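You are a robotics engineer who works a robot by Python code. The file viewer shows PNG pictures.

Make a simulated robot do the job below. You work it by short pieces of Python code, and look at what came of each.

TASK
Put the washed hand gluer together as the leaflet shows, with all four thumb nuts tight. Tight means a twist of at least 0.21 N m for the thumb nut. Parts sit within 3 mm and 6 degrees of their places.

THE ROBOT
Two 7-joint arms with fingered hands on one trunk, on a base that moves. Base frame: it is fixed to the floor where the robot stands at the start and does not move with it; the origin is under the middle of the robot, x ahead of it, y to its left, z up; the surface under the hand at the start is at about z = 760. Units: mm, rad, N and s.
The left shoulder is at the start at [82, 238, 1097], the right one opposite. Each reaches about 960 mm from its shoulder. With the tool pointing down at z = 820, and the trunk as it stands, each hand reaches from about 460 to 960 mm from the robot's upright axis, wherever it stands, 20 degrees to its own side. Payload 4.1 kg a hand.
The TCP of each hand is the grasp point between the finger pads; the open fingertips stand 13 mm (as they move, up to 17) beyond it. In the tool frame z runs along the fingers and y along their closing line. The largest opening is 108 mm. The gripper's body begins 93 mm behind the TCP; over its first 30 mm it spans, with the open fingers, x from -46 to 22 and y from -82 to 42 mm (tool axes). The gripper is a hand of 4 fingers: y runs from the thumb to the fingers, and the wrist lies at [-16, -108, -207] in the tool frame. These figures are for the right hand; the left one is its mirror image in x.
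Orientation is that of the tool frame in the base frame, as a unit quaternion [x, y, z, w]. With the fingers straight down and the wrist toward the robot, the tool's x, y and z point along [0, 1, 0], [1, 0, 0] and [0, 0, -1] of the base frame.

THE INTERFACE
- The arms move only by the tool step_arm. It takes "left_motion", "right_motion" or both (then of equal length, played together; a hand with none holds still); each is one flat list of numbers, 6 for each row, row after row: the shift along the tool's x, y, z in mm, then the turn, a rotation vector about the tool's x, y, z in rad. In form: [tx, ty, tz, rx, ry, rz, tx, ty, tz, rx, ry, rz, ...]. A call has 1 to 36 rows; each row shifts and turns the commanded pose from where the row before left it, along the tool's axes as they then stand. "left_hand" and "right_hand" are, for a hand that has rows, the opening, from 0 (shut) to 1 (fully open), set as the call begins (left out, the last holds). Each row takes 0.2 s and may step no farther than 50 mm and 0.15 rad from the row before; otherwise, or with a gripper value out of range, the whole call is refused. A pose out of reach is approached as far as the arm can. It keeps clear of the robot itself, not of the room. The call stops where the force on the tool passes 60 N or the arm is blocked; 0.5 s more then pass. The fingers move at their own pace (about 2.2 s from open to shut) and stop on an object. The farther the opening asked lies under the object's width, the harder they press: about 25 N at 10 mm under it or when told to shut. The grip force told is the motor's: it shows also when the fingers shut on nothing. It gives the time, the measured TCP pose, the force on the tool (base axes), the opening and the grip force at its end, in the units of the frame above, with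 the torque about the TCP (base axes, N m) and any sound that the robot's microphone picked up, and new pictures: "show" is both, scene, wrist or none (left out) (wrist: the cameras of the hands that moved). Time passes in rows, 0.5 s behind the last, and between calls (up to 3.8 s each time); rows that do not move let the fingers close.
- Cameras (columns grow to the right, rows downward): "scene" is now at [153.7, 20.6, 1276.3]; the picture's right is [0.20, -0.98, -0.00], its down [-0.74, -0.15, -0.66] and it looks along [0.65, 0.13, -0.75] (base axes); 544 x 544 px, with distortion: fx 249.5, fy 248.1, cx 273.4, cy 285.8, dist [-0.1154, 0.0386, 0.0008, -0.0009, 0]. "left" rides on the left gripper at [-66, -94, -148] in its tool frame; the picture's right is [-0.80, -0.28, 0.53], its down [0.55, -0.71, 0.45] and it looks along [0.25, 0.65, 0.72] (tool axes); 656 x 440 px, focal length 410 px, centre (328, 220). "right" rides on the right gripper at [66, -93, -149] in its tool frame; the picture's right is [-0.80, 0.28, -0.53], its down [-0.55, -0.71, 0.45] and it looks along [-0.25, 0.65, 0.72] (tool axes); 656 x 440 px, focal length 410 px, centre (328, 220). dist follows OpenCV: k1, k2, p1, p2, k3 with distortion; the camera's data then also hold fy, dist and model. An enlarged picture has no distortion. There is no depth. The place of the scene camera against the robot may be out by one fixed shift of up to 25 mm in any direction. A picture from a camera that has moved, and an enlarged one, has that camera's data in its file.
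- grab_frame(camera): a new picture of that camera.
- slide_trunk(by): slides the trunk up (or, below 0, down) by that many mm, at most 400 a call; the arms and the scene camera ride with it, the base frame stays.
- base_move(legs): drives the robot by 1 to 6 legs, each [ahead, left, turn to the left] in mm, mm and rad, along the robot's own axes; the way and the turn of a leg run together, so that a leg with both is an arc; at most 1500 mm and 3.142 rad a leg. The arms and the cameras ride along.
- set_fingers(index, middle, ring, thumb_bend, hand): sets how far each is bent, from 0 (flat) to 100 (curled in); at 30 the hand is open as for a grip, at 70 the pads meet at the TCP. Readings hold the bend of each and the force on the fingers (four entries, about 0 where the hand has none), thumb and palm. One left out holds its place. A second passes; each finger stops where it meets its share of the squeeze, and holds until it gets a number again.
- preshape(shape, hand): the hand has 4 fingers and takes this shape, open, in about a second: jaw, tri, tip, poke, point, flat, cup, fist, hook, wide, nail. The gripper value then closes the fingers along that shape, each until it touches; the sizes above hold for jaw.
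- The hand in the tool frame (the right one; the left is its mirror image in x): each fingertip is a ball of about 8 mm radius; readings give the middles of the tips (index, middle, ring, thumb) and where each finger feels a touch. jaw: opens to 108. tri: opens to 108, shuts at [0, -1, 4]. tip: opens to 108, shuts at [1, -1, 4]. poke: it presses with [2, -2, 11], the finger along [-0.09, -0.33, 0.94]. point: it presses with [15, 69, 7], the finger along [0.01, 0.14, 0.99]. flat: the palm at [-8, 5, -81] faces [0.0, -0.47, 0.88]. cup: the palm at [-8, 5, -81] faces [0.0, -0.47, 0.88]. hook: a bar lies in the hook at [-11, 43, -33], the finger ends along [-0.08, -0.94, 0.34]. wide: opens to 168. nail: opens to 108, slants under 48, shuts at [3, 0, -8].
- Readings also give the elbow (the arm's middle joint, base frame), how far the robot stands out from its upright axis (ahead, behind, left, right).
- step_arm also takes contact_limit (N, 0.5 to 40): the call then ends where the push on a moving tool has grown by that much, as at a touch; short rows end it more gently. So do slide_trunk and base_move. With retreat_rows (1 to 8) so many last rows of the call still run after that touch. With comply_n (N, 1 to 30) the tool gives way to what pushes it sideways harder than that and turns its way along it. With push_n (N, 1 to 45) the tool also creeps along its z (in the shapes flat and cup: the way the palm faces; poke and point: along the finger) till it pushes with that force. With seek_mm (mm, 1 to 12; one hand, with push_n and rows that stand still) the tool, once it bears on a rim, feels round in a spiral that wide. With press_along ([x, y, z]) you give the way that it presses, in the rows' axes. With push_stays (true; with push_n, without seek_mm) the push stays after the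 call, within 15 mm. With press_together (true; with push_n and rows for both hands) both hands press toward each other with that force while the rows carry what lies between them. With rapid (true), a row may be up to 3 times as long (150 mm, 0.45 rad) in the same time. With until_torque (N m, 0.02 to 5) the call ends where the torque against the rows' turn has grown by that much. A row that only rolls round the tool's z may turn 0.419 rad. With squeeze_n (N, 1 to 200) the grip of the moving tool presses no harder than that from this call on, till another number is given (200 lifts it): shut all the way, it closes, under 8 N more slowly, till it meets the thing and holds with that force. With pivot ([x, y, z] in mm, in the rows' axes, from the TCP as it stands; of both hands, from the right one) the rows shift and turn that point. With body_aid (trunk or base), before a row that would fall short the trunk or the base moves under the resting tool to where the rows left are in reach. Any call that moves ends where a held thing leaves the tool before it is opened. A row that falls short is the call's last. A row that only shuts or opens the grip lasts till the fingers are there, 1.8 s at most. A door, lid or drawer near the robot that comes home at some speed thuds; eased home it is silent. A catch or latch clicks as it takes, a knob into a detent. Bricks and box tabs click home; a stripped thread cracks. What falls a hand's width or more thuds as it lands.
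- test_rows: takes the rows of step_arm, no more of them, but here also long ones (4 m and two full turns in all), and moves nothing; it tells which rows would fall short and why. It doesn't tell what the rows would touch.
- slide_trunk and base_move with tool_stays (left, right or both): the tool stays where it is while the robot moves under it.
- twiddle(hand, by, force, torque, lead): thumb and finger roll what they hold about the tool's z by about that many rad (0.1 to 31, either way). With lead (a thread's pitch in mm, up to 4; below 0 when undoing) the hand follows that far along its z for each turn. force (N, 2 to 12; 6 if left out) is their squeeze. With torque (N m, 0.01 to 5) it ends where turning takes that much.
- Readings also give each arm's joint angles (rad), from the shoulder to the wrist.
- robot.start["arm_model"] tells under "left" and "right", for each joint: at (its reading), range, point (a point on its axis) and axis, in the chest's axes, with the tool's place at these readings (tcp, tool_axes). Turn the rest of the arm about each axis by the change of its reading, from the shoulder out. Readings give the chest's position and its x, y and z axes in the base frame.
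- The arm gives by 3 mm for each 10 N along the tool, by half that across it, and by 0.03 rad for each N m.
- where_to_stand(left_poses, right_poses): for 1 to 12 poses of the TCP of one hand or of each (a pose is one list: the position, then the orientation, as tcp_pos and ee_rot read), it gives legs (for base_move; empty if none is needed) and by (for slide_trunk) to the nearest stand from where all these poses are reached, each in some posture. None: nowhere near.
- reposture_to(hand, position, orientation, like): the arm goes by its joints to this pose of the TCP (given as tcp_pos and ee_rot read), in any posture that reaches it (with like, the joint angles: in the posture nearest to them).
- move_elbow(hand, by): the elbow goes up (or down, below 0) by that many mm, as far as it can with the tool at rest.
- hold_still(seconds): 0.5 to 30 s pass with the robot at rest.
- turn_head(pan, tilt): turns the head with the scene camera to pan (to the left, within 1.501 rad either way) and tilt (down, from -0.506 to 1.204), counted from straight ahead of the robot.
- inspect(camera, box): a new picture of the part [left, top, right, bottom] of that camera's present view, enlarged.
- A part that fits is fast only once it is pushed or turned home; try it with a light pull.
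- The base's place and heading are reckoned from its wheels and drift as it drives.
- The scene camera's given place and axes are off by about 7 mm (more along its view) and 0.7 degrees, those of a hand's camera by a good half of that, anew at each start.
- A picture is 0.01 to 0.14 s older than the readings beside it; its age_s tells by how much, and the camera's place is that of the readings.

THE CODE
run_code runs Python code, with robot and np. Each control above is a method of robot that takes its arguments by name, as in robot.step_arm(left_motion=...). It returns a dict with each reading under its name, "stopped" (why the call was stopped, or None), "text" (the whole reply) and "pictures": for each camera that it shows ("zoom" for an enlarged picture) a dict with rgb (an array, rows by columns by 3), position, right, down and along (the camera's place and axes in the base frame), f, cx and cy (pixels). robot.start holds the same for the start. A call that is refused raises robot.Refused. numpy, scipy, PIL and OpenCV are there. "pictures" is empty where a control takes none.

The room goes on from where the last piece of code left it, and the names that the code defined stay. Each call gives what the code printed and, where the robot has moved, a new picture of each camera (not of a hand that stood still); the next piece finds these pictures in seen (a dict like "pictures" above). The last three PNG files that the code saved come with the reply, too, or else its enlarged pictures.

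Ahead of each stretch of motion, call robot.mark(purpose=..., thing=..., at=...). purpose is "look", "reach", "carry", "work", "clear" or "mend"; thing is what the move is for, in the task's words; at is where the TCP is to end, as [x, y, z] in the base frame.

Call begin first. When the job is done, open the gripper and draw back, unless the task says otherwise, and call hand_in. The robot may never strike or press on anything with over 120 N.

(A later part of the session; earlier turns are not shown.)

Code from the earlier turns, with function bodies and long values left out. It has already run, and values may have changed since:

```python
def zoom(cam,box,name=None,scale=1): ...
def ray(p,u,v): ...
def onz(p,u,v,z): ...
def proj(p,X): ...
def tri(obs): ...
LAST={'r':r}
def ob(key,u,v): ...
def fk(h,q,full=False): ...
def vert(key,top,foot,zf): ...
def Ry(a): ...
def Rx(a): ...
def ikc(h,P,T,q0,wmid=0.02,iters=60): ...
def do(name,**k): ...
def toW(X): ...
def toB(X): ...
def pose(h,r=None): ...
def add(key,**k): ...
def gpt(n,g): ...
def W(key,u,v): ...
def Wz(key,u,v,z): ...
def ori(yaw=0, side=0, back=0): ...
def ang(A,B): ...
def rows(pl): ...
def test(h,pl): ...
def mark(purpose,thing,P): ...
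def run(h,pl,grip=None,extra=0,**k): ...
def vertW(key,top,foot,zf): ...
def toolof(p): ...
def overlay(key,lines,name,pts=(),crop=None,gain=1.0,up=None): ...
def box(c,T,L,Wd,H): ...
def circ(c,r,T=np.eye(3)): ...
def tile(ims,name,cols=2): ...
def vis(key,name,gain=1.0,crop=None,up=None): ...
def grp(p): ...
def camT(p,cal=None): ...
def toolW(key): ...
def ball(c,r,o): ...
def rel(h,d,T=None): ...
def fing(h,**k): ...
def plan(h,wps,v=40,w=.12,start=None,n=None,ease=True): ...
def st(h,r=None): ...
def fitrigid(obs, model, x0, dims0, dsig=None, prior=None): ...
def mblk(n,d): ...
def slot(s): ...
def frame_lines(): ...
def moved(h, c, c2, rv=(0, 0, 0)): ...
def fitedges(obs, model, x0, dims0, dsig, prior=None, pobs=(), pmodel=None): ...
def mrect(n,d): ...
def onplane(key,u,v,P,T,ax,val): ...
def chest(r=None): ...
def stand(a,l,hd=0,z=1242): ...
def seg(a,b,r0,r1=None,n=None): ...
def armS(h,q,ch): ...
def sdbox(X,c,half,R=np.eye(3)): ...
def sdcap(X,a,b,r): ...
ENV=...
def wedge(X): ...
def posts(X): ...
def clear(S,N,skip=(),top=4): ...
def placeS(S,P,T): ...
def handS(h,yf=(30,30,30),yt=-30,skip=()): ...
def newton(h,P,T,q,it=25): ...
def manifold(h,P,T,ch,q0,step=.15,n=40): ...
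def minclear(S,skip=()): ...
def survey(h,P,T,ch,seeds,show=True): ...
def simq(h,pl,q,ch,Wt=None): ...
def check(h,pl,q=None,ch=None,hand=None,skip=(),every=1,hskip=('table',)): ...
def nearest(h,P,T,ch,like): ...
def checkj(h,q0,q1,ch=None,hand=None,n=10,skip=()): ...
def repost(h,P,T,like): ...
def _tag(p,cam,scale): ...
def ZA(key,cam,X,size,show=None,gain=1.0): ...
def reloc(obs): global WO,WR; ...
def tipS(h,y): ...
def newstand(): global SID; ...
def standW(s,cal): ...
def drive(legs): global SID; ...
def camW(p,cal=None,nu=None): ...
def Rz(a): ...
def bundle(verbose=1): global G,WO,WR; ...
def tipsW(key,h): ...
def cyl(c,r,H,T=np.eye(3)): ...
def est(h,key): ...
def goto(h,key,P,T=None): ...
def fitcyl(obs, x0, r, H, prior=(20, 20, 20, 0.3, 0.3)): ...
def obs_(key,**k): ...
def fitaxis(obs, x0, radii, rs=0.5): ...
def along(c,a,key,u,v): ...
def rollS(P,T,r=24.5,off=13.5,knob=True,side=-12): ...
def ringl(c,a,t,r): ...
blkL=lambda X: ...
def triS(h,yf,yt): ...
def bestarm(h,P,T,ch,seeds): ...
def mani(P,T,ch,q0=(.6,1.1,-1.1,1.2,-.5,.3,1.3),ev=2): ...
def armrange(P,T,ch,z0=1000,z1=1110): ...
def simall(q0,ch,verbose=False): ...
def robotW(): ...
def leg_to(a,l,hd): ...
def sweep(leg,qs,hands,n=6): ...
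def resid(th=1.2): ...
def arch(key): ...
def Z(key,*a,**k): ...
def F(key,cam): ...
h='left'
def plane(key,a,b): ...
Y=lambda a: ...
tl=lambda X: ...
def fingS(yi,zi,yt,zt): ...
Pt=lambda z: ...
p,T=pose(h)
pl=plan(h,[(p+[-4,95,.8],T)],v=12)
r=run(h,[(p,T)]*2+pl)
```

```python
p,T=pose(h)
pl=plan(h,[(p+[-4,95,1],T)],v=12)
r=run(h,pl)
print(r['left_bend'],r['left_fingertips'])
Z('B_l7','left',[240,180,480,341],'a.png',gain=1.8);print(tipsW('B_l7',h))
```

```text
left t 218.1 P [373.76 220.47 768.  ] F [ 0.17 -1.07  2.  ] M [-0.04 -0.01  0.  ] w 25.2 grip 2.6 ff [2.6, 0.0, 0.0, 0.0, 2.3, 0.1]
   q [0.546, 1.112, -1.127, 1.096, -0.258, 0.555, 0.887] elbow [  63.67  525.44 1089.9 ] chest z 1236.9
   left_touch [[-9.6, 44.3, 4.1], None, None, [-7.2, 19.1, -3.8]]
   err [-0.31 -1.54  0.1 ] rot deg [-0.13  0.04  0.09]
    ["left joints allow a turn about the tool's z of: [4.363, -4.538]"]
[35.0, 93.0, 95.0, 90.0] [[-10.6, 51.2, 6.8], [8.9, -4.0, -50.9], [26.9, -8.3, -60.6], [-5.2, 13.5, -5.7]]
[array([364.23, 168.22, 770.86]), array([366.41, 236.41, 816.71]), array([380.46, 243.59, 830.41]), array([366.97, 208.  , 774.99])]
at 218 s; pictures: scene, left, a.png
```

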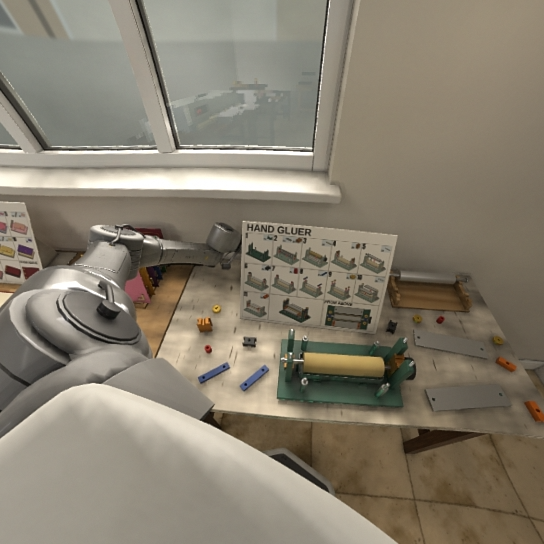

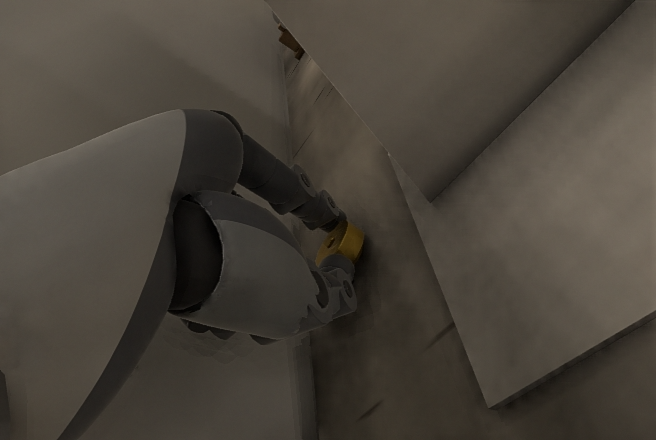

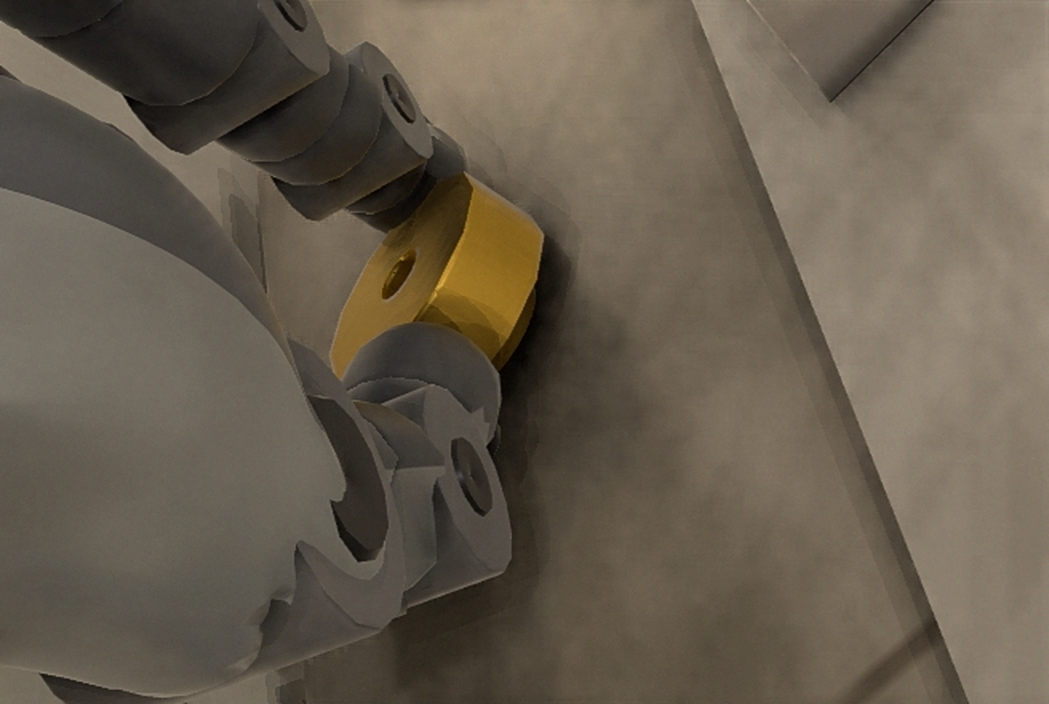

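```python
p,T=pose(h);tn=np.array([-8,32,0.]);cn=p+T@tn;print(cn)
def wp(a,l,dz,dyaw,v=None):
    U=Rz(np.radians(dyaw))@T;o=(np.array([a,l,cn[2]+dz])-U@tn,U);return o+((v,) if v else ())
pl=plan(h,[wp(366,225,4,2),wp(358,280,8,12),wp(335,325,10,28),wp(290,352,10,42),wp(245,362,7,48,12),wp(228,364,2,48,8)],v=20,w=.08)
Q=check(h,pl,hand=fingS(51,7,13,-6),every=2);test(h,pl)
```

```text
[364.68 189.18 773.12]
0 [374. 220. 768.] [ 0.55  1.11 -1.13  1.1  -0.26  0.56  0.89] lim4 1.06 el [  62.  525. 1092.] (38, 'wrist', 'wall') (10, np.str_('curled'), 'wall') 
2 [374. 245. 771.] [ 0.51  1.15 -1.1   1.11 -0.24  0.57  0.88] lim4 1.07 el [  55.  539. 1096.] (41, 'wrist', 'wall') (10, np.str_('curled'), 'wall') 
4 [370. 283. 774.] [ 0.41  1.2  -1.03  1.19 -0.2   0.5   0.87] lim4 1.15 el [  36.  567. 1103.] (44, 'fore', 'pages') (13, np.str_('curled'), 'wall') 
6 [358. 318. 776.] [ 0.27  1.25 -0.91  1.31 -0.16  0.36  0.87] lim4 1.20 el [  10.  597. 1109.] (25, 'fore', 'pages') (25, np.str_('curled'), 'wall') 
8 [341. 344. 778.] [ 0.11  1.27 -0.77  1.45 -0.13  0.18  0.87] lim4 1.06 el [ -20.  623. 1109.] (17, 'fore', 'pages') (41, np.str_('curled'), 'wall') 
10 [318. 364. 778.] [-0.07  1.25 -0.6   1.59 -0.14 -0.02  0.9 ] lim4 0.92 el [ -56.  644. 1101.] (28, 'fore', 'pages') (63, np.str_('index'), 'wall') 
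12 [283. 379. 778.] [-0.23  1.2  -0.45  1.74 -0.19 -0.22  0.94] lim4 0.77 el [ -97.  660. 1088.] (62, 'fore', 'pages') (53, np.str_('palm'), 'leaflet') 
14 [259. 385. 778.] [-0.32  1.17 -0.39  1.82 -0.23 -0.32  0.97] lim4 0.70 el [-121.  667. 1081.] (83, 'wrist', 'pages') (47, np.str_('palm'), 'leaflet') 
16 [236. 389. 776.] [-0.38  1.13 -0.36  1.88 -0.27 -0.39  0.98] lim4 0.63 el [-143.  672. 1074.] (88, 'wrist', 'table') (45, np.str_('index'), 'leaflet') 
18 [219. 391. 773.] [-0.43  1.1  -0.33  1.91 -0.31 -0.41  0.99] lim4 0.60 el [-160.  674. 1069.] (85, 'wrist', 'table') (44, np.str_('index'), 'leaflet') 
20 [211. 392. 770.] [-0.45  1.09 -0.33  1.92 -0.32 -0.41  0.98] lim4 0.59 el [-167.  675. 1067.] (82, 'wrist', 'table') (43, np.str_('index'), 'leaflet') 
20 rows: every row is in reach
left fingertips at the last pose, as now bent (base frame): [[650.0, 521.0, 774.0], [585.0, 543.0, 820.0], [583.0, 559.0, 833.0], [612.0, 536.0, 777.0]]
at 218 s; pictures: scene
```

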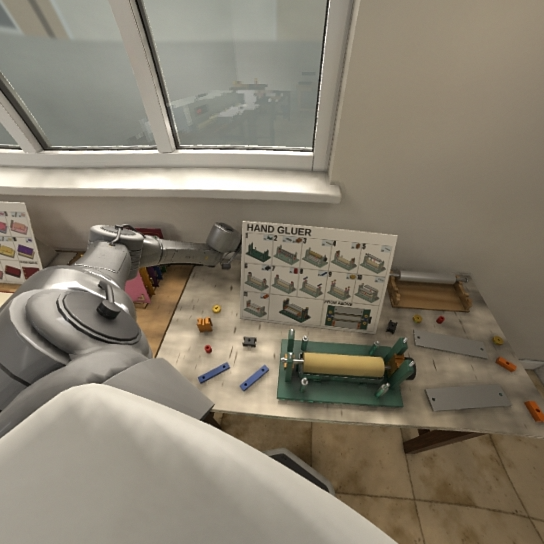

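```python
pl=plan(h,[wp(366,225,4,3),wp(360,280,8,16),wp(337,322,9,34),wp(295,350,9,44),wp(258,360,6,48,12),wp(245,362,1,48,8)],v=20,w=.08)
ENV['blk']=lambda X:sdbox(X,[97,400,782],[16,22,23]);ENV['nutA']=lambda X:sdbox(X,[168,382,767],[14,14,7])
Q=check(h,pl,hand=fingS(51,7,13,-6),every=2);del ENV['blk'],ENV['nutA']
mark('carry','thumb nut',pl[-1][0])
r=run(h,pl)
print(r['left_bend'],r['left_fingertips'])
Z('B_l8','left',[240,180,480,341],'a.png',gain=1.3);print(tipsW('B_l8',h))
ZA('B_s8','scene',[240,362,775],40,'b.png')
```

```text
0 [374. 220. 768.] [ 0.55  1.11 -1.13  1.1  -0.26  0.56  0.89] lim4 1.06 el [  62.  525. 1092.] (38, 'wrist', 'wall') (10, np.str_('curled'), 'wall') 
2 [374. 245. 771.] [ 0.5   1.15 -1.1   1.12 -0.24  0.55  0.88] lim4 1.09 el [  54.  540. 1097.] (43, 'wrist', 'wall') (10, np.str_('curled'), 'wall') 
4 [370. 283. 774.] [ 0.4   1.21 -1.01  1.22 -0.2   0.44  0.89] lim4 1.18 el [  33.  570. 1103.] (44, 'fore', 'pages') (14, np.str_('curled'), 'wall') 
6 [358. 316. 776.] [ 0.25  1.25 -0.89  1.35 -0.16  0.28  0.89] lim4 1.16 el [   6.  600. 1107.] (28, 'fore', 'pages') (25, np.str_('curled'), 'wall') 
8 [344. 337. 777.] [ 0.11  1.26 -0.76  1.48 -0.14  0.09  0.91] lim4 1.03 el [ -21.  621. 1103.] (23, 'fore', 'pages') (39, np.str_('curled'), 'wall') 
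10 [324. 356. 777.] [-0.04  1.24 -0.62  1.6  -0.16 -0.1   0.95] lim4 0.91 el [ -51.  638. 1095.] (36, 'fore', 'pages') (54, np.str_('index'), 'wall') 
12 [291. 375. 777.] [-0.2   1.21 -0.49  1.73 -0.22 -0.25  1.  ] lim4 0.79 el [ -89.  656. 1087.] (57, 'wrist', 'blk') (48, np.str_('cam'), 'blk') 
14 [266. 383. 777.] [-0.29  1.18 -0.43  1.8  -0.26 -0.34  1.02] lim4 0.71 el [-113.  664. 1082.] (56, 'wrist', 'blk') (39, 'thumb', 'nutA') 
16 [243. 387. 774.] [-0.36  1.15 -0.39  1.86 -0.3  -0.39  1.04] lim4 0.65 el [-134.  670. 1076.] (57, 'wrist', 'blk') (23, 'thumb', 'nutA') 
18 [230. 389. 770.] [-0.39  1.13 -0.37  1.88 -0.33 -0.4   1.04] lim4 0.64 el [-146.  672. 1072.] (59, 'wrist', 'blk') (14, 'thumb', 'nutA') 
19 [228. 390. 769.] [-0.4   1.12 -0.37  1.88 -0.33 -0.4   1.04] lim4 0.64 el [-148.  672. 1071.] (59, 'wrist', 'blk') (12, 'thumb', 'nutA') 
STOPPED: stopped in row 5 (left hand): the held thing left the tool; the commanded pose is now the measured one
left t 219.3 P [372.09 258.36 774.5 ] F [-0.86  0.28  0.  ] M [ 0.01 -0.    0.01] w 28.8 grip 0.3 ff [0.0, 0.1, 0.0, 0.0, 0.7, 0.0]
   q [0.475, 1.175, -1.072, 1.155, -0.227, 0.517, 0.89] elbow [  48.15  550.51 1099.3 ] chest z 1236.9
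   left_touch [None, None, None, [-7.8, 10.6, 3.4]]
   err [ 144.27 -131.33    5.5 ] rot deg [ -0.07   0.34 -43.82]
    ["left joints allow a turn about the tool's z of: [4.363, -4.538]", 'stopped in row 5 (left hand): the held thing left the tool; the commanded pose is now the measured one']
[36.0, 93.0, 95.0, 88.0] [[-8.2, 50.1, 6.9], [8.9, -4.0, -50.9], [26.9, -8.3, -60.6], [-3.8, 8.4, -3.5]]
[array([369.85, 208.22, 776.82]), array([364.99, 275.11, 822.21]), array([378.53, 283.3 , 835.86]), array([369.39, 251.41, 777.71])]
at 220 s; pictures: scene, left, a.png, b.png
```

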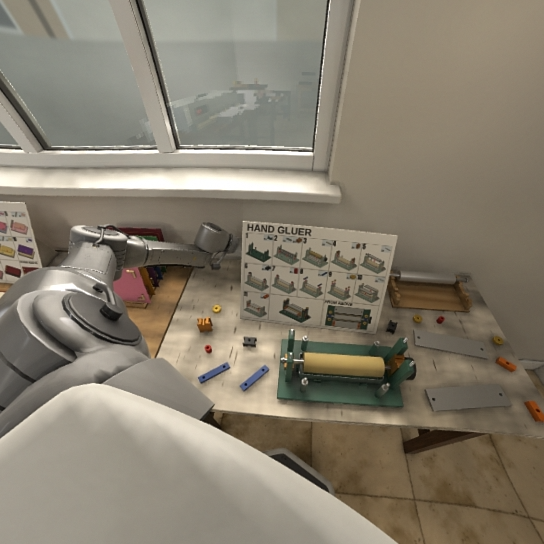

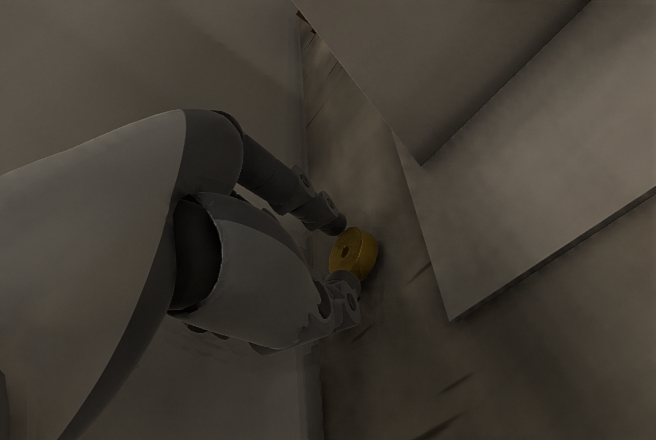

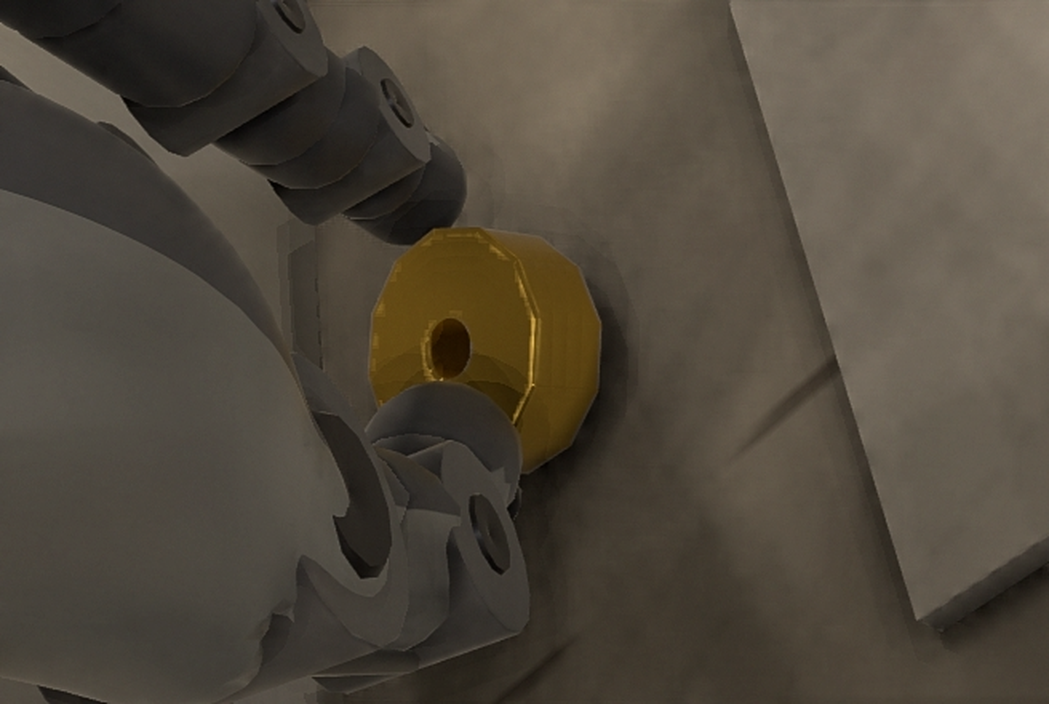

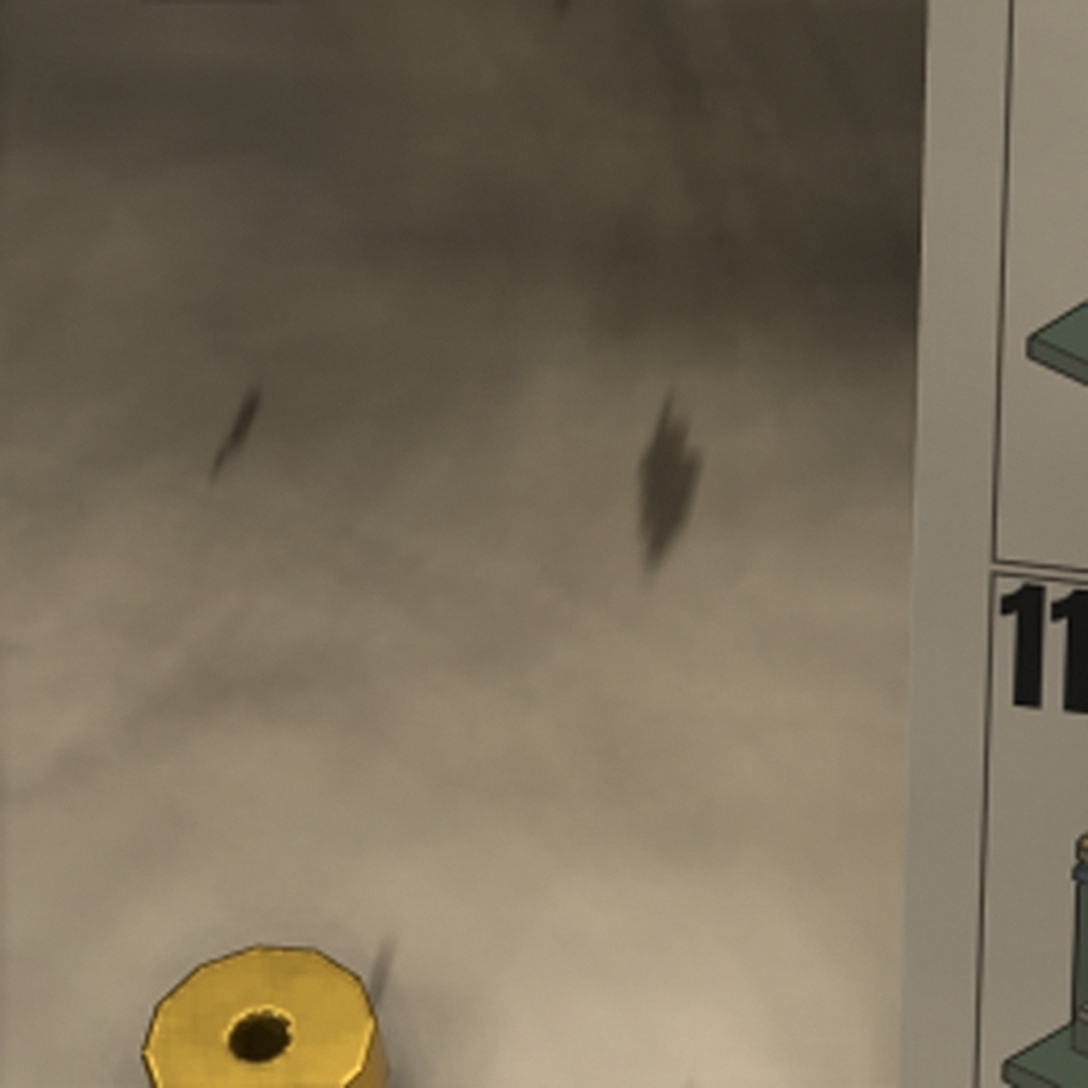

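```python
p,T=pose(h);cn=Wz('B_l8',450,348,774);print(cn)
TA=ori(-89,-16,2.5);PA=np.r_[cn[:2],770]-TA@[1,0,4]
mark('mend','thumb nut',PA)
r=run(h,plan(h,[(p+[-1,0,12],T)],v=6,ease=False))
pl=plan(h,[(PA+[0,0,17],TA)],v=10,w=.06);Q=check(h,pl,hand=tipS(h,35),every=3)
r=run(h,pl,grip=.5,extra=1)
print(r['left_shape'],r['left_bend'],r['left_fingertips'])
Z('B_l9','left',[260,200,500,361],'a.png',gain=1.6);print(tipsW('B_l9',h))
```

```text
[367.77 236.44 774.  ]
left t 220.6 P [372.77 259.37 786.3 ] F [-0.58 -0.07 -0.1 ] M [ 0.01  0.   -0.02] w 29.0 grip 0.1 ff [0.1, 0.1, 0.1, 0.0, 0.0, 0.1]
   q [0.478, 1.203, -1.073, 1.192, -0.234, 0.504, 0.911] elbow [  49.97  555.95 1108.6 ] chest z 1236.7
   err [ 1.68  1.01 -0.2 ] rot deg [ 0.07 -0.11  0.14]
    ["left joints allow a turn about the tool's z of: [4.363, -4.712]"]
0 [373. 259. 786.] [ 0.48  1.2  -1.07  1.19 -0.23  0.5   0.91] lim4 1.16 el [  48.  557. 1110.] (50, 'wrist', 'wall') (11, 'curled', 'wall') 
3 [369. 247. 789.] [ 0.62  1.24 -1.25  1.22 -0.33  0.46  1.08] lim4 1.18 el [  68.  544. 1137.] (33, 'wrist', 'sill') (13, 'curled', 'wall') 
6 [366. 237. 791.] [ 0.77  1.25 -1.42  1.22 -0.43  0.45  1.24] lim3 1.14 el [  86.  527. 1161.] (20, 'wrist', 'sill') (15, 'curled', 'wall') 
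left t 222.5 P [366.17 236.88 792.4 ] F [-0.31  0.03  1.3 ] M [-0.01 -0.    0.  ] w 53.7 grip 0.1 ff [0.0, 0.1, 0.1, 0.1, 0.0, 0.1]
   q [0.752, 1.248, -1.408, 1.229, -0.428, 0.438, 1.222] elbow [  88.08  527.42 1156.9 ] chest z 1236.7
   err [0.47 0.31 1.83] rot deg [-0.12 -0.16  0.1 ]
    ["left joints allow a turn about the tool's z of: [4.712, -3.665]"]
tip [51.0, 93.0, 95.0, 49.0] [[0.1, 33.0, 4.2], [9.4, -3.7, -50.0], [27.2, -7.0, -58.1], [2.6, -34.5, 3.5]]
[array([367.09, 202.8 , 788.13]), array([360.68, 241.88, 841.07]), array([375.51, 245.87, 853.63]), array([368.73, 270.31, 786.45])]
at 222 s; pictures: scene, left, a.png
```

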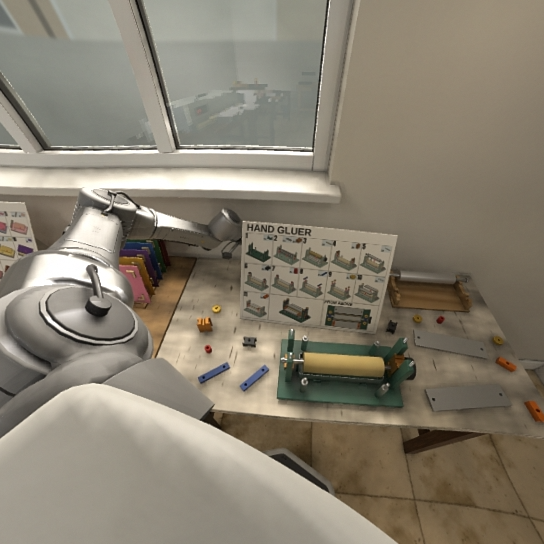

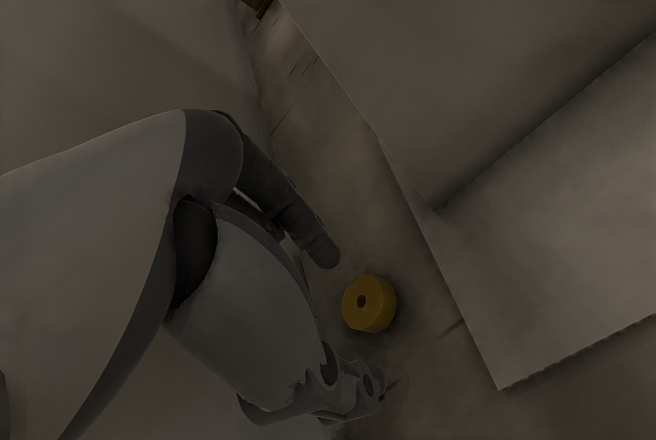

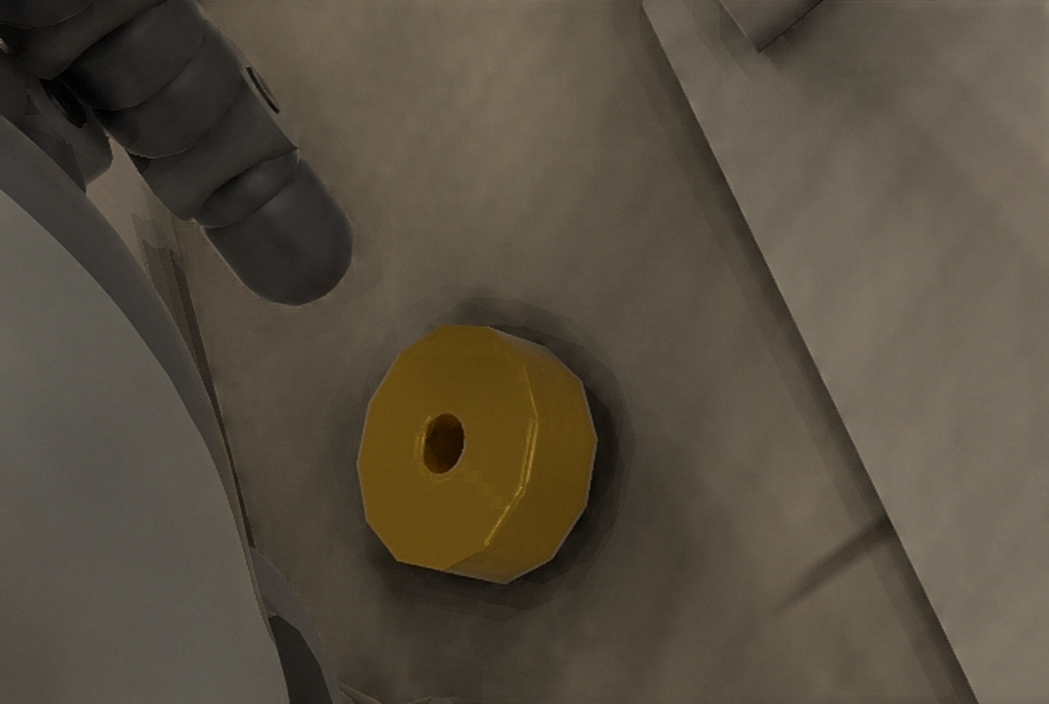

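```python
add('B_l9',wedgeL=(757,51));F('B_f9','left');add('B_f9',standBL=(499,388));bundle(0)
cn=Wz('B_l9',443,443,773.9);Pc,Tc=toolW('B_l9');p,T=pose(h);print(cn,Pc,p)
tgt=np.r_[cn[:2],770.3]-T@[.8,-1,4];Pg=p+tgt-np.r_[Pc[:2],(Pc[2]+p[2])/2];print(Pg)
r=run(h,plan(h,[(Pg+[0,0,6],T,6),(Pg+[0,0,.5],T,3)],v=6,ease=False),contact_limit=2)
r=run(h,[pose(h)],grip=0,extra=1,squeeze_n=12)
print(r['left_fingertips'])
Z('B_l10','left',[240,220,480,381],'a.png',gain=1.6);print(tipsW('B_l10',h))
```

```text
[367.26 229.83 773.9 ] [365.98 236.19 791.31] [366.39 236.98 792.4 ]
[365.8  229.77 774.51]
STOPPED: stopped in row 5 (left hand): the force on the tool changed by as much as was asked; the commanded pose now lies on the row's line, as far along as the tool got
left t 224.3 P [364.   227.85 774.7 ] F [ 0.32 -0.26  1.5 ] M [ 0.09  0.   -0.05] w 53.5 grip 0.1 ff [0.0, 0.1, 0.1, 0.0, 1.9, 0.0]
   q [0.738, 1.206, -1.405, 1.196, -0.422, 0.429, 1.204] elbow [  88.41  521.23 1144.2 ] chest z 1236.7
   left_touch [None, None, None, [0.0, -38.0, 13.5]]
   err [-1.8  -1.92 -0.31] rot deg [ 0.02 -0.01 -0.11]
    ["left joints allow a turn about the tool's z of: [4.712, -4.189]", "stopped in row 5 (left hand): the force on the tool changed by as much as was asked; the commanded pose now lies on the row's line, as far along as the tool got"]
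left t 226.6 P [364.77 228.82 775.1 ] F [-0.57 -0.29  2.  ] M [ 0.03 -0.01 -0.01] w 17.2 grip 5.5 ff [7.1, 0.0, 0.1, 0.0, 8.0, 0.0]
   q [0.74, 1.21, -1.407, 1.197, -0.424, 0.429, 1.206] elbow [  90.33  518.93 1146.  ] chest z 1236.7
   left_touch [[-0.3, 8.4, 4.7], None, None, [1.2, -18.1, 5.4]]
   err [0.77 0.97 0.4 ] rot deg [ 0.02 -0.01 -0.11]
    ["left joints allow a turn about the tool's z of: [4.712, -4.189]"]
[[-1.1, 15.1, 5.3], [8.4, -4.4, -56.6], [27.2, -8.1, -66.2], [0.6, -23.4, 2.5]]
[array([365.48, 213.65, 770.03]), array([357.36, 235.75, 831.25]), array([372.74, 240.14, 845.51]), array([366.13, 252.26, 771.54])]
at 227 s; pictures: scene, left, a.png
```

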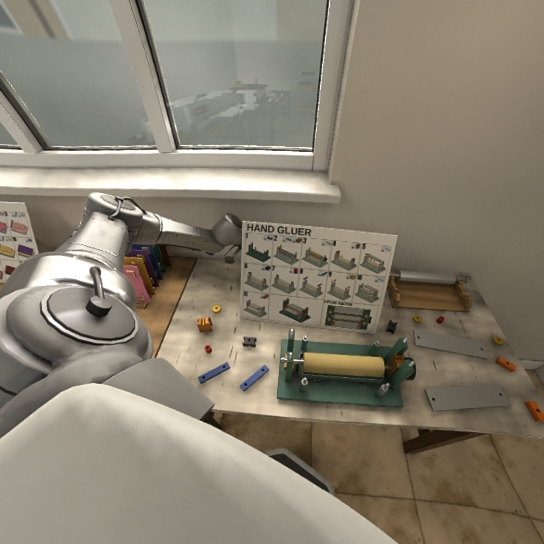

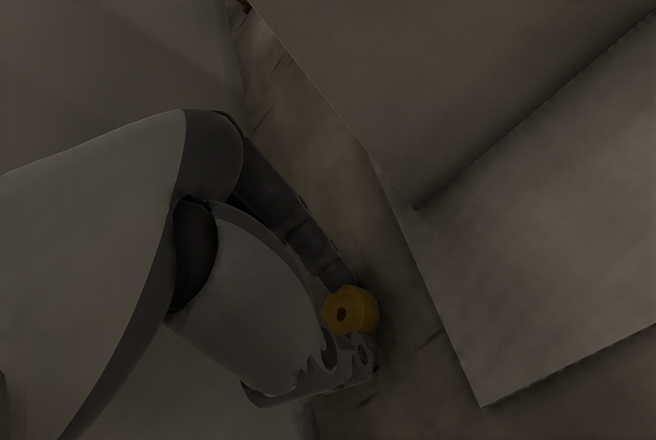

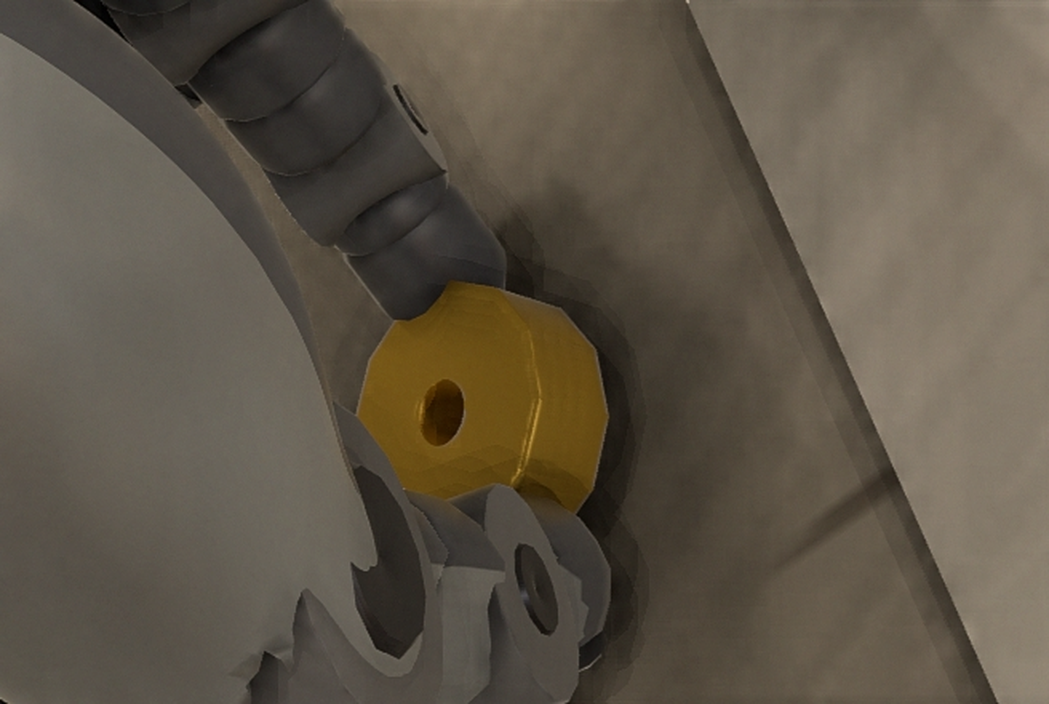

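```python
p,T=pose(h);Y=lambda a:Rz(np.radians(a))@T
XB=np.array([238,372,p[2]])
pl=plan(h,[(p+[-1,12,8],T,10),((358,290,792),Y(1),25),((328,348,805),Y(14)),(XB+[22,-1,17],Y(32),20),(XB+[0,0,3],Y(35),8)],v=30)
Q=check(h,pl,hand=tipS(h,22),every=3)
mark('carry','thumb nut',XB)
r=run(h,pl)
p,T=pose(h)
r=run(h,plan(h,[(p+[0,0,-4.5],T)],v=2.3,ease=False),contact_limit=1.5)
Z('B_l11','left',[240,220,480,381],'a.png',gain=1.3)
```

```text
0 [365. 229. 775.] [ 0.74  1.21 -1.41  1.2  -0.42  0.43  1.21] lim3 1.16 el [  86.  521. 1147.] (23, 'wrist', 'leaflet') (16, 'curled', 'wall') 
3 [363. 251. 786.] [ 0.72  1.26 -1.39  1.22 -0.41  0.45  1.19] lim3 1.18 el [  79.  537. 1157.] (27, 'wrist', 'sill') (18, 'curled', 'wall') 
6 [347. 321. 800.] [ 0.57  1.4  -1.29  1.36 -0.34  0.38  1.17] lim4 1.16 el [  47.  586. 1181.] (41, 'wrist', 'sill') (32, 'curled', 'wall') 
9 [300. 362. 802.] [ 0.33  1.53 -1.15  1.64 -0.27  0.05  1.24] lim4 0.88 el [   6.  629. 1205.] (44, 'wrist', 'pages') (43, 'palm', 'leaflet') 
12 [257. 371. 791.] [ 0.15  1.54 -1.03  1.81 -0.28 -0.2   1.34] lim4 0.70 el [ -17.  647. 1204.] (53, 'wrist', 'pages') (28, 'palm', 'leaflet') 
15 [240. 372. 780.] [ 0.09  1.52 -1.    1.84 -0.31 -0.27  1.37] lim4 0.67 el [ -25.  651. 1195.] (59, 'fore', 'pages') (24, 'palm', 'leaflet') 
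16 [238. 372. 778.] [ 0.08  1.52 -1.    1.85 -0.32 -0.28  1.37] lim4 0.67 el [ -26.  652. 1194.] (60, 'fore', 'pages') (24, 'palm', 'leaflet') 
left t 230.2 P [237.73 372.71 777.5 ] F [-0.05  0.13  0.3 ] M [-0.04 -0.02  0.  ] w 18.5 grip 5.5 ff [6.1, 0.1, 0.1, 0.0, 6.2, 0.0]
   q [0.089, 1.517, -1.009, 1.841, -0.323, -0.281, 1.374] elbow [ -21.3   649.11 1189.3 ] chest z 1236.1
   left_touch [[-0.3, 9.4, 4.2], None, None, [0.9, -18.0, 2.8]]
   err [-0.27  0.71 -0.6 ] rot deg [-0.04  0.21 -0.11]
    ["left joints allow a turn about the tool's z of: [5.061, -4.712]"]
STOPPED: stopped in row 2 (left hand): the force on the tool changed by as much as was asked; the commanded pose now lies on the row's line, as far along as the tool got
left t 231.3 P [238.67 372.61 774.5 ] F [-0.12  0.94  0.9 ] M [-0.01 -0.   -0.04] w 18.5 grip 7.6 ff [7.1, 0.0, 0.0, 0.1, 7.2, 0.0]
   q [0.089, 1.51, -1.007, 1.834, -0.325, -0.279, 1.37] elbow [ -27.32  649.87 1185.2 ] chest z 1236.0
   left_touch [[-1.4, 9.1, 5.4], None, None, [1.6, -15.9, 3.5]]
   err [ 0.94 -0.1   1.5 ] rot deg [ 0.02  0.02 -0.15]
    ["left joints allow a turn about the tool's z of: [5.061, -2.269]", "stopped in row 2 (left hand): the force on the tool changed by as much as was asked; the commanded pose now lies on the row's line, as far along as the tool got"]
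at 231 s; pictures: scene, left, a.png
```

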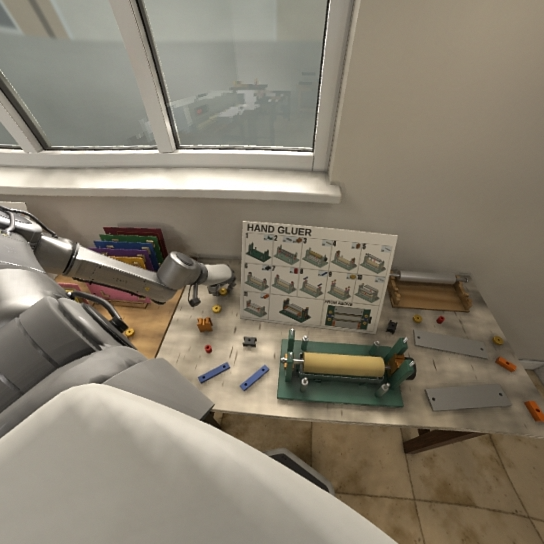

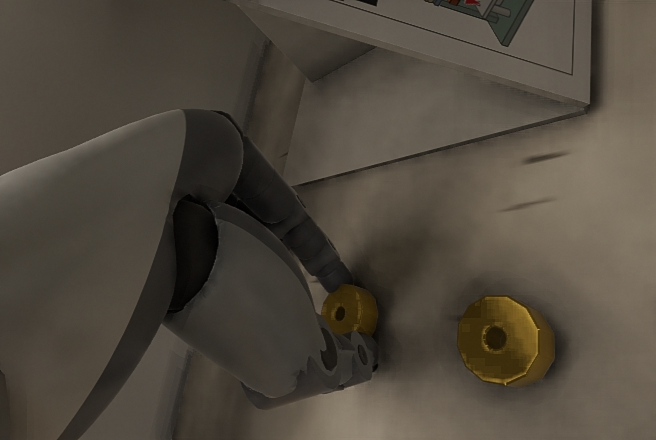

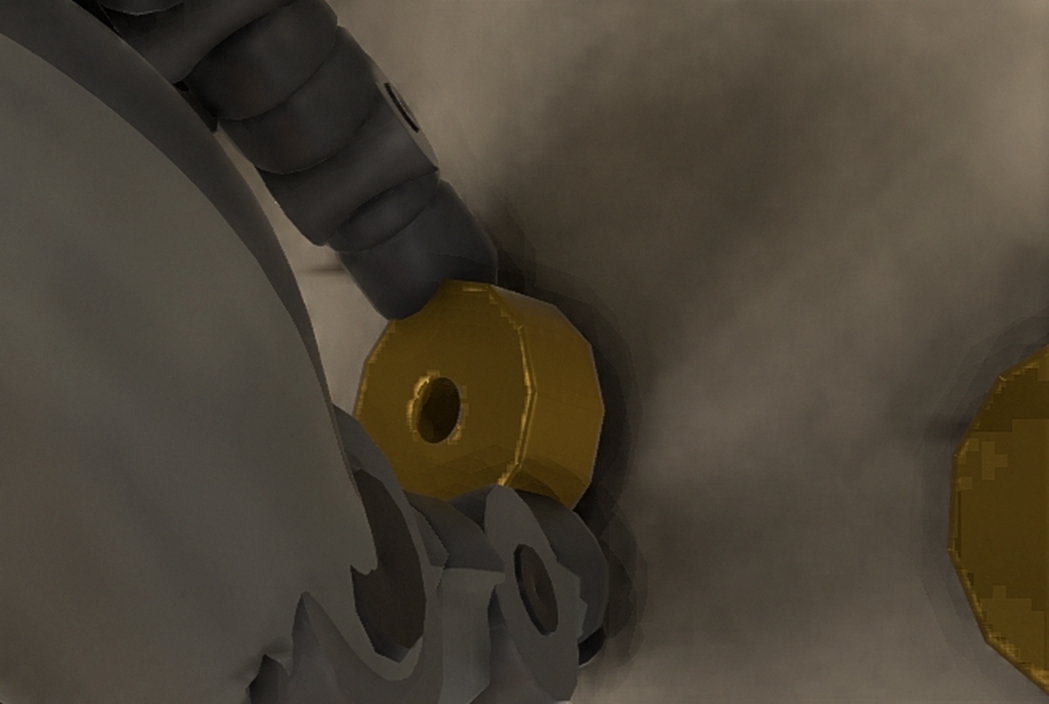

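```python
p,T=pose(h)
plr=plan(h,[(p+[0,0,20],T,12),(p+[8,0,60],ori(-40,-5,0)),((255,372,875),ori(-11,12))],v=25,w=.13)
Q=check(h,plr,hand=tipS(h,34),every=3);leg3=leg_to(-480,-5,0);print(leg3)
sweep(leg3,{'left':Q[-1],'right':LAST['r']['right_joint angles']},{'left':tipS('left',34),'right':handS('right',(30,30,30),-30)},5)
ch3=stand(-480,-5,0,1236);_,_,Pa,Ta=armS(h,Q[-1],ch3);Tg=ori(19,12);Ti=ori(-90.5,12)
pl=plan(h,[((90,405,850),Tg),((96,400,797),Tg)],start=(Pa,Ta));Q2=check(h,pl,q=Q[-1],ch=ch3,every=3)
pl=plan(h,[((96,400,840),Tg),((60,340,915),ori(-20,12)),((5,260,948),ori(-70,12)),((-11.5,195,950),Ti),((-11.5,143,944),Ti),((-11.5,143,853),Ti)],w=.14,start=pl[-1]);Q3=check(h,pl,q=Q2[-1],ch=ch3,every=2)
```

```text
0 [239. 373. 774.] [ 0.09  1.51 -1.01  1.83 -0.33 -0.28  1.37] lim4 0.68 el [ -25.  650. 1189.] (58, 'fore', 'pages') (25, 'palm', 'leaflet') 
3 [239. 373. 802.] [ 0.14  1.59 -1.05  1.9  -0.23 -0.29  1.38] lim4 0.61 el [ -20.  650. 1219.] (66, 'wrist', 'pages') (24, 'palm', 'leaflet') 
6 [248. 373. 842.] [ 0.3   1.69 -1.16  1.99  0.13 -0.33  1.47] lim4 0.52 el [ -12.  644. 1263.] (94, 'wrist', 'pages') (37, 'palm', 'leaflet') 
9 [254. 372. 869.] [ 0.21  1.74 -1.04  2.03  0.17 -0.37  1.81] lim4 0.49 el [ -22.  649. 1279.] (102, 'wrist', 'pages') (58, 'palm', 'leaflet') 
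11 [255. 372. 875.] [ 0.18  1.75 -1.    2.03  0.18 -0.38  1.93] lim4 0.48 el [ -24.  651. 1282.] (104, 'wrist', 'pages') (66, 'palm', 'leaflet') 
[-9.432623425547305, -184.83678273989452, 0.5327325222881526]
0.0 l [258. 372. 877.] (104, 'wrist', 'pages') (66, 'palm', 'leaflet') r [-102. -428.  950.] (311, 'wrist', 'table') (177, 'middle', 'table')
0.2 l [214. 411. 877.] (107, 'wrist', 'pages') (103, 'index', 'leaflet') r [ -59. -423.  950.] (311, 'wrist', 'table') (177, 'middle', 'table')
0.4 l [166. 446. 877.] (133, 'wrist', 'pages') (75, 'palm', 'pages') r [ -17. -413.  950.] (311, 'wrist', 'table') (177, 'middle', 'table')
0.6 l [115. 475. 877.] (164, 'wrist', 'pages') (47, 'palm', 'pages') r [  24. -398.  950.] (304, 'wrist', 'posts') (177, 'middle', 'table')
0.8 l [ 60. 498. 877.] (202, 'wrist', 'pages') (61, 'curled', 'pages') r [  63. -379.  950.] (294, 'wrist', 'posts') (177, 'middle', 'table')
1.0 l [  4. 516. 877.] (229, 'wrist', 'table') (101, 'index', 'pages') r [ 100. -356.  950.] (285, 'wrist', 'posts') (168, 'ring', 'rack')
0 [  4. 516. 877.] [ 0.18  1.75 -1.    2.03  0.18 -0.38  1.93] lim4 0.48 el [-375.  615. 1282.] (229, 'wrist', 'table') (102, 'middle', 'pages') 
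3 [ 55. 448. 872.] [ 0.4   1.57 -1.07  2.09  0.36 -0.65  1.75] lim4 0.42 el [-332.  612. 1227.] (224, 'wrist', 'table') (98, 'ring', 'pages') 
6 [ 96. 400. 810.] [ 0.46  1.32 -1.11  1.95  0.3  -0.75  1.72] lim4 0.56 el [-288.  589. 1145.] (162, 'wrist', 'table') (97, 'index', 'leaflet') 
7 [ 96. 400. 797.] [ 0.44  1.3  -1.11  1.92  0.28 -0.74  1.73] lim4 0.59 el [-287.  587. 1135.] (149, 'wrist', 'table') (95, 'index', 'leaflet') 
0 [ 96. 400. 797.] [ 0.44  1.3  -1.11  1.92  0.28 -0.74  1.73] lim4 0.59 el [-287.  587. 1135.] (149, 'wrist', 'table') (95, 'index', 'leaflet') 
2 [ 96. 400. 845.] [ 0.5   1.39 -1.11  2.02  0.38 -0.75  1.68] lim4 0.50 el [-289.  596. 1173.] (198, 'wrist', 'table') (103, 'index', 'leaflet') 
4 [ 85. 381. 884.] [ 0.62  1.5  -1.19  2.09  0.56 -0.57  1.4 ] lim4 0.43 el [-290.  602. 1220.] (219, 'wrist', 'pages') (100, 'index', 'leaflet') 
6 [ 66. 349. 909.] [ 0.78  1.56 -1.32  2.16  0.8  -0.45  1.05] lim4 0.35 el [-285.  601. 1253.] (235, 'wrist', 'pages') (109, 'index', 'leaflet') 
8 [ 49. 324. 925.] [ 0.99  1.58 -1.47  2.2   1.22 -0.4   0.53] lim4 0.32 el [-272.  595. 1282.] (239, 'wrist', 'pages') (118, 'ring', 'leaflet') 
10 [ 30. 302. 938.] [ 1.12  1.56 -1.49  2.19  1.7  -0.48 -0.03] lim4 0.32 el [-257.  589. 1295.] (245, 'wrist', 'pages') (123, 'index', 'posts') 
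12 [ 12. 275. 946.] [ 1.15  1.51 -1.41  2.17  1.96 -0.64 -0.4 ] lim4 0.34 el [-237.  581. 1291.] (256, 'wrist', 'pages') (95, 'index', 'posts') 
14 [ -4. 237. 949.] [ 1.17  1.41 -1.37  2.16  2.05 -0.78 -0.59] lim4 0.35 el [-204.  567. 1279.] (241, 'wrist', 'leaflet') (62, 'middle', 'posts') 
16 [-12. 175. 949.] [ 1.22  1.26 -1.37  2.16  2.02 -0.85 -0.61] lim4 0.35 el [-154.  535. 1263.] (219, 'wrist', 'leaflet') (19, 'ring', 'posts') 
18 [-12. 143. 897.] [ 1.18  1.14 -1.44  2.12  1.88 -0.77 -0.54] lim4 0.39 el [-129.  513. 1229.] (167, 'wrist', 'posts') (15, 'index', 'posts') 
20 [-12. 143. 853.] [ 1.12  1.09 -1.48  2.07  1.83 -0.72 -0.58] lim4 0.44 el [-125.  506. 1203.] (132, 'wrist', 'posts') (11, 'middle', 'yellow')
at 231 s; pictures: none, as the robot has not moved
```

```python
mark('clear','thumb nut',plr[-1][0])
r=run(h,[(p,T)]*3+plr,grip=.45)
ZA('w_s','scene',[150,385,780],70,'a.png')
mark('reach','tall bearing block',(96,400,797))
r=do('preshape',shape='jaw',hand='left')
r=drive([leg_to(-480,-5,0)]);st('left',r)
r=do('turn_head',pan=0,tilt=.95)
ZA('w_s2','scene',[20,130,800],200,'b.png')
Z('w_l','left',[250,0,656,272],'c.png',gain=1.2)
```

```text
left t 235.8 P [255.26 371.88 875.3 ] F [ 1.07  0.17 -0.6 ] M [-0.02 -0.02  0.01] w 49.0 grip 0.0 ff [0.0, 0.0, 0.1, 0.0, 0.0, 0.1]
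   q [0.12, 1.738, -0.944, 2.039, 0.161, -0.398, 1.937] elbow [ -24.87  651.39 1279.9 ] chest z 1236.1
   err [ 0.26 -0.12  0.3 ] rot deg [ 0.05 -0.32  0.14]
    ["left joints allow a turn about the tool's z of: [6.283, -2.094]"]
robot at [-483.39   -4.33    0.  ] -0.15656199453656838
left t 239.0 P [  4.99 512.91 873.8 ] F [-0.48 -0.33  0.9 ] M [ 0.    0.01 -0.01] w 103.7 grip 0.0 ff [0.0, 0.0, 0.0, 0.0, 0.0, 0.1]
   q [0.12, 1.738, -0.944, 2.037, 0.159, -0.396, 1.939] elbow [-378.48  616.85 1276.4 ] chest z 1236.0
at 240 s; pictures: scene, right, left, a.png, b.png, c.png
```

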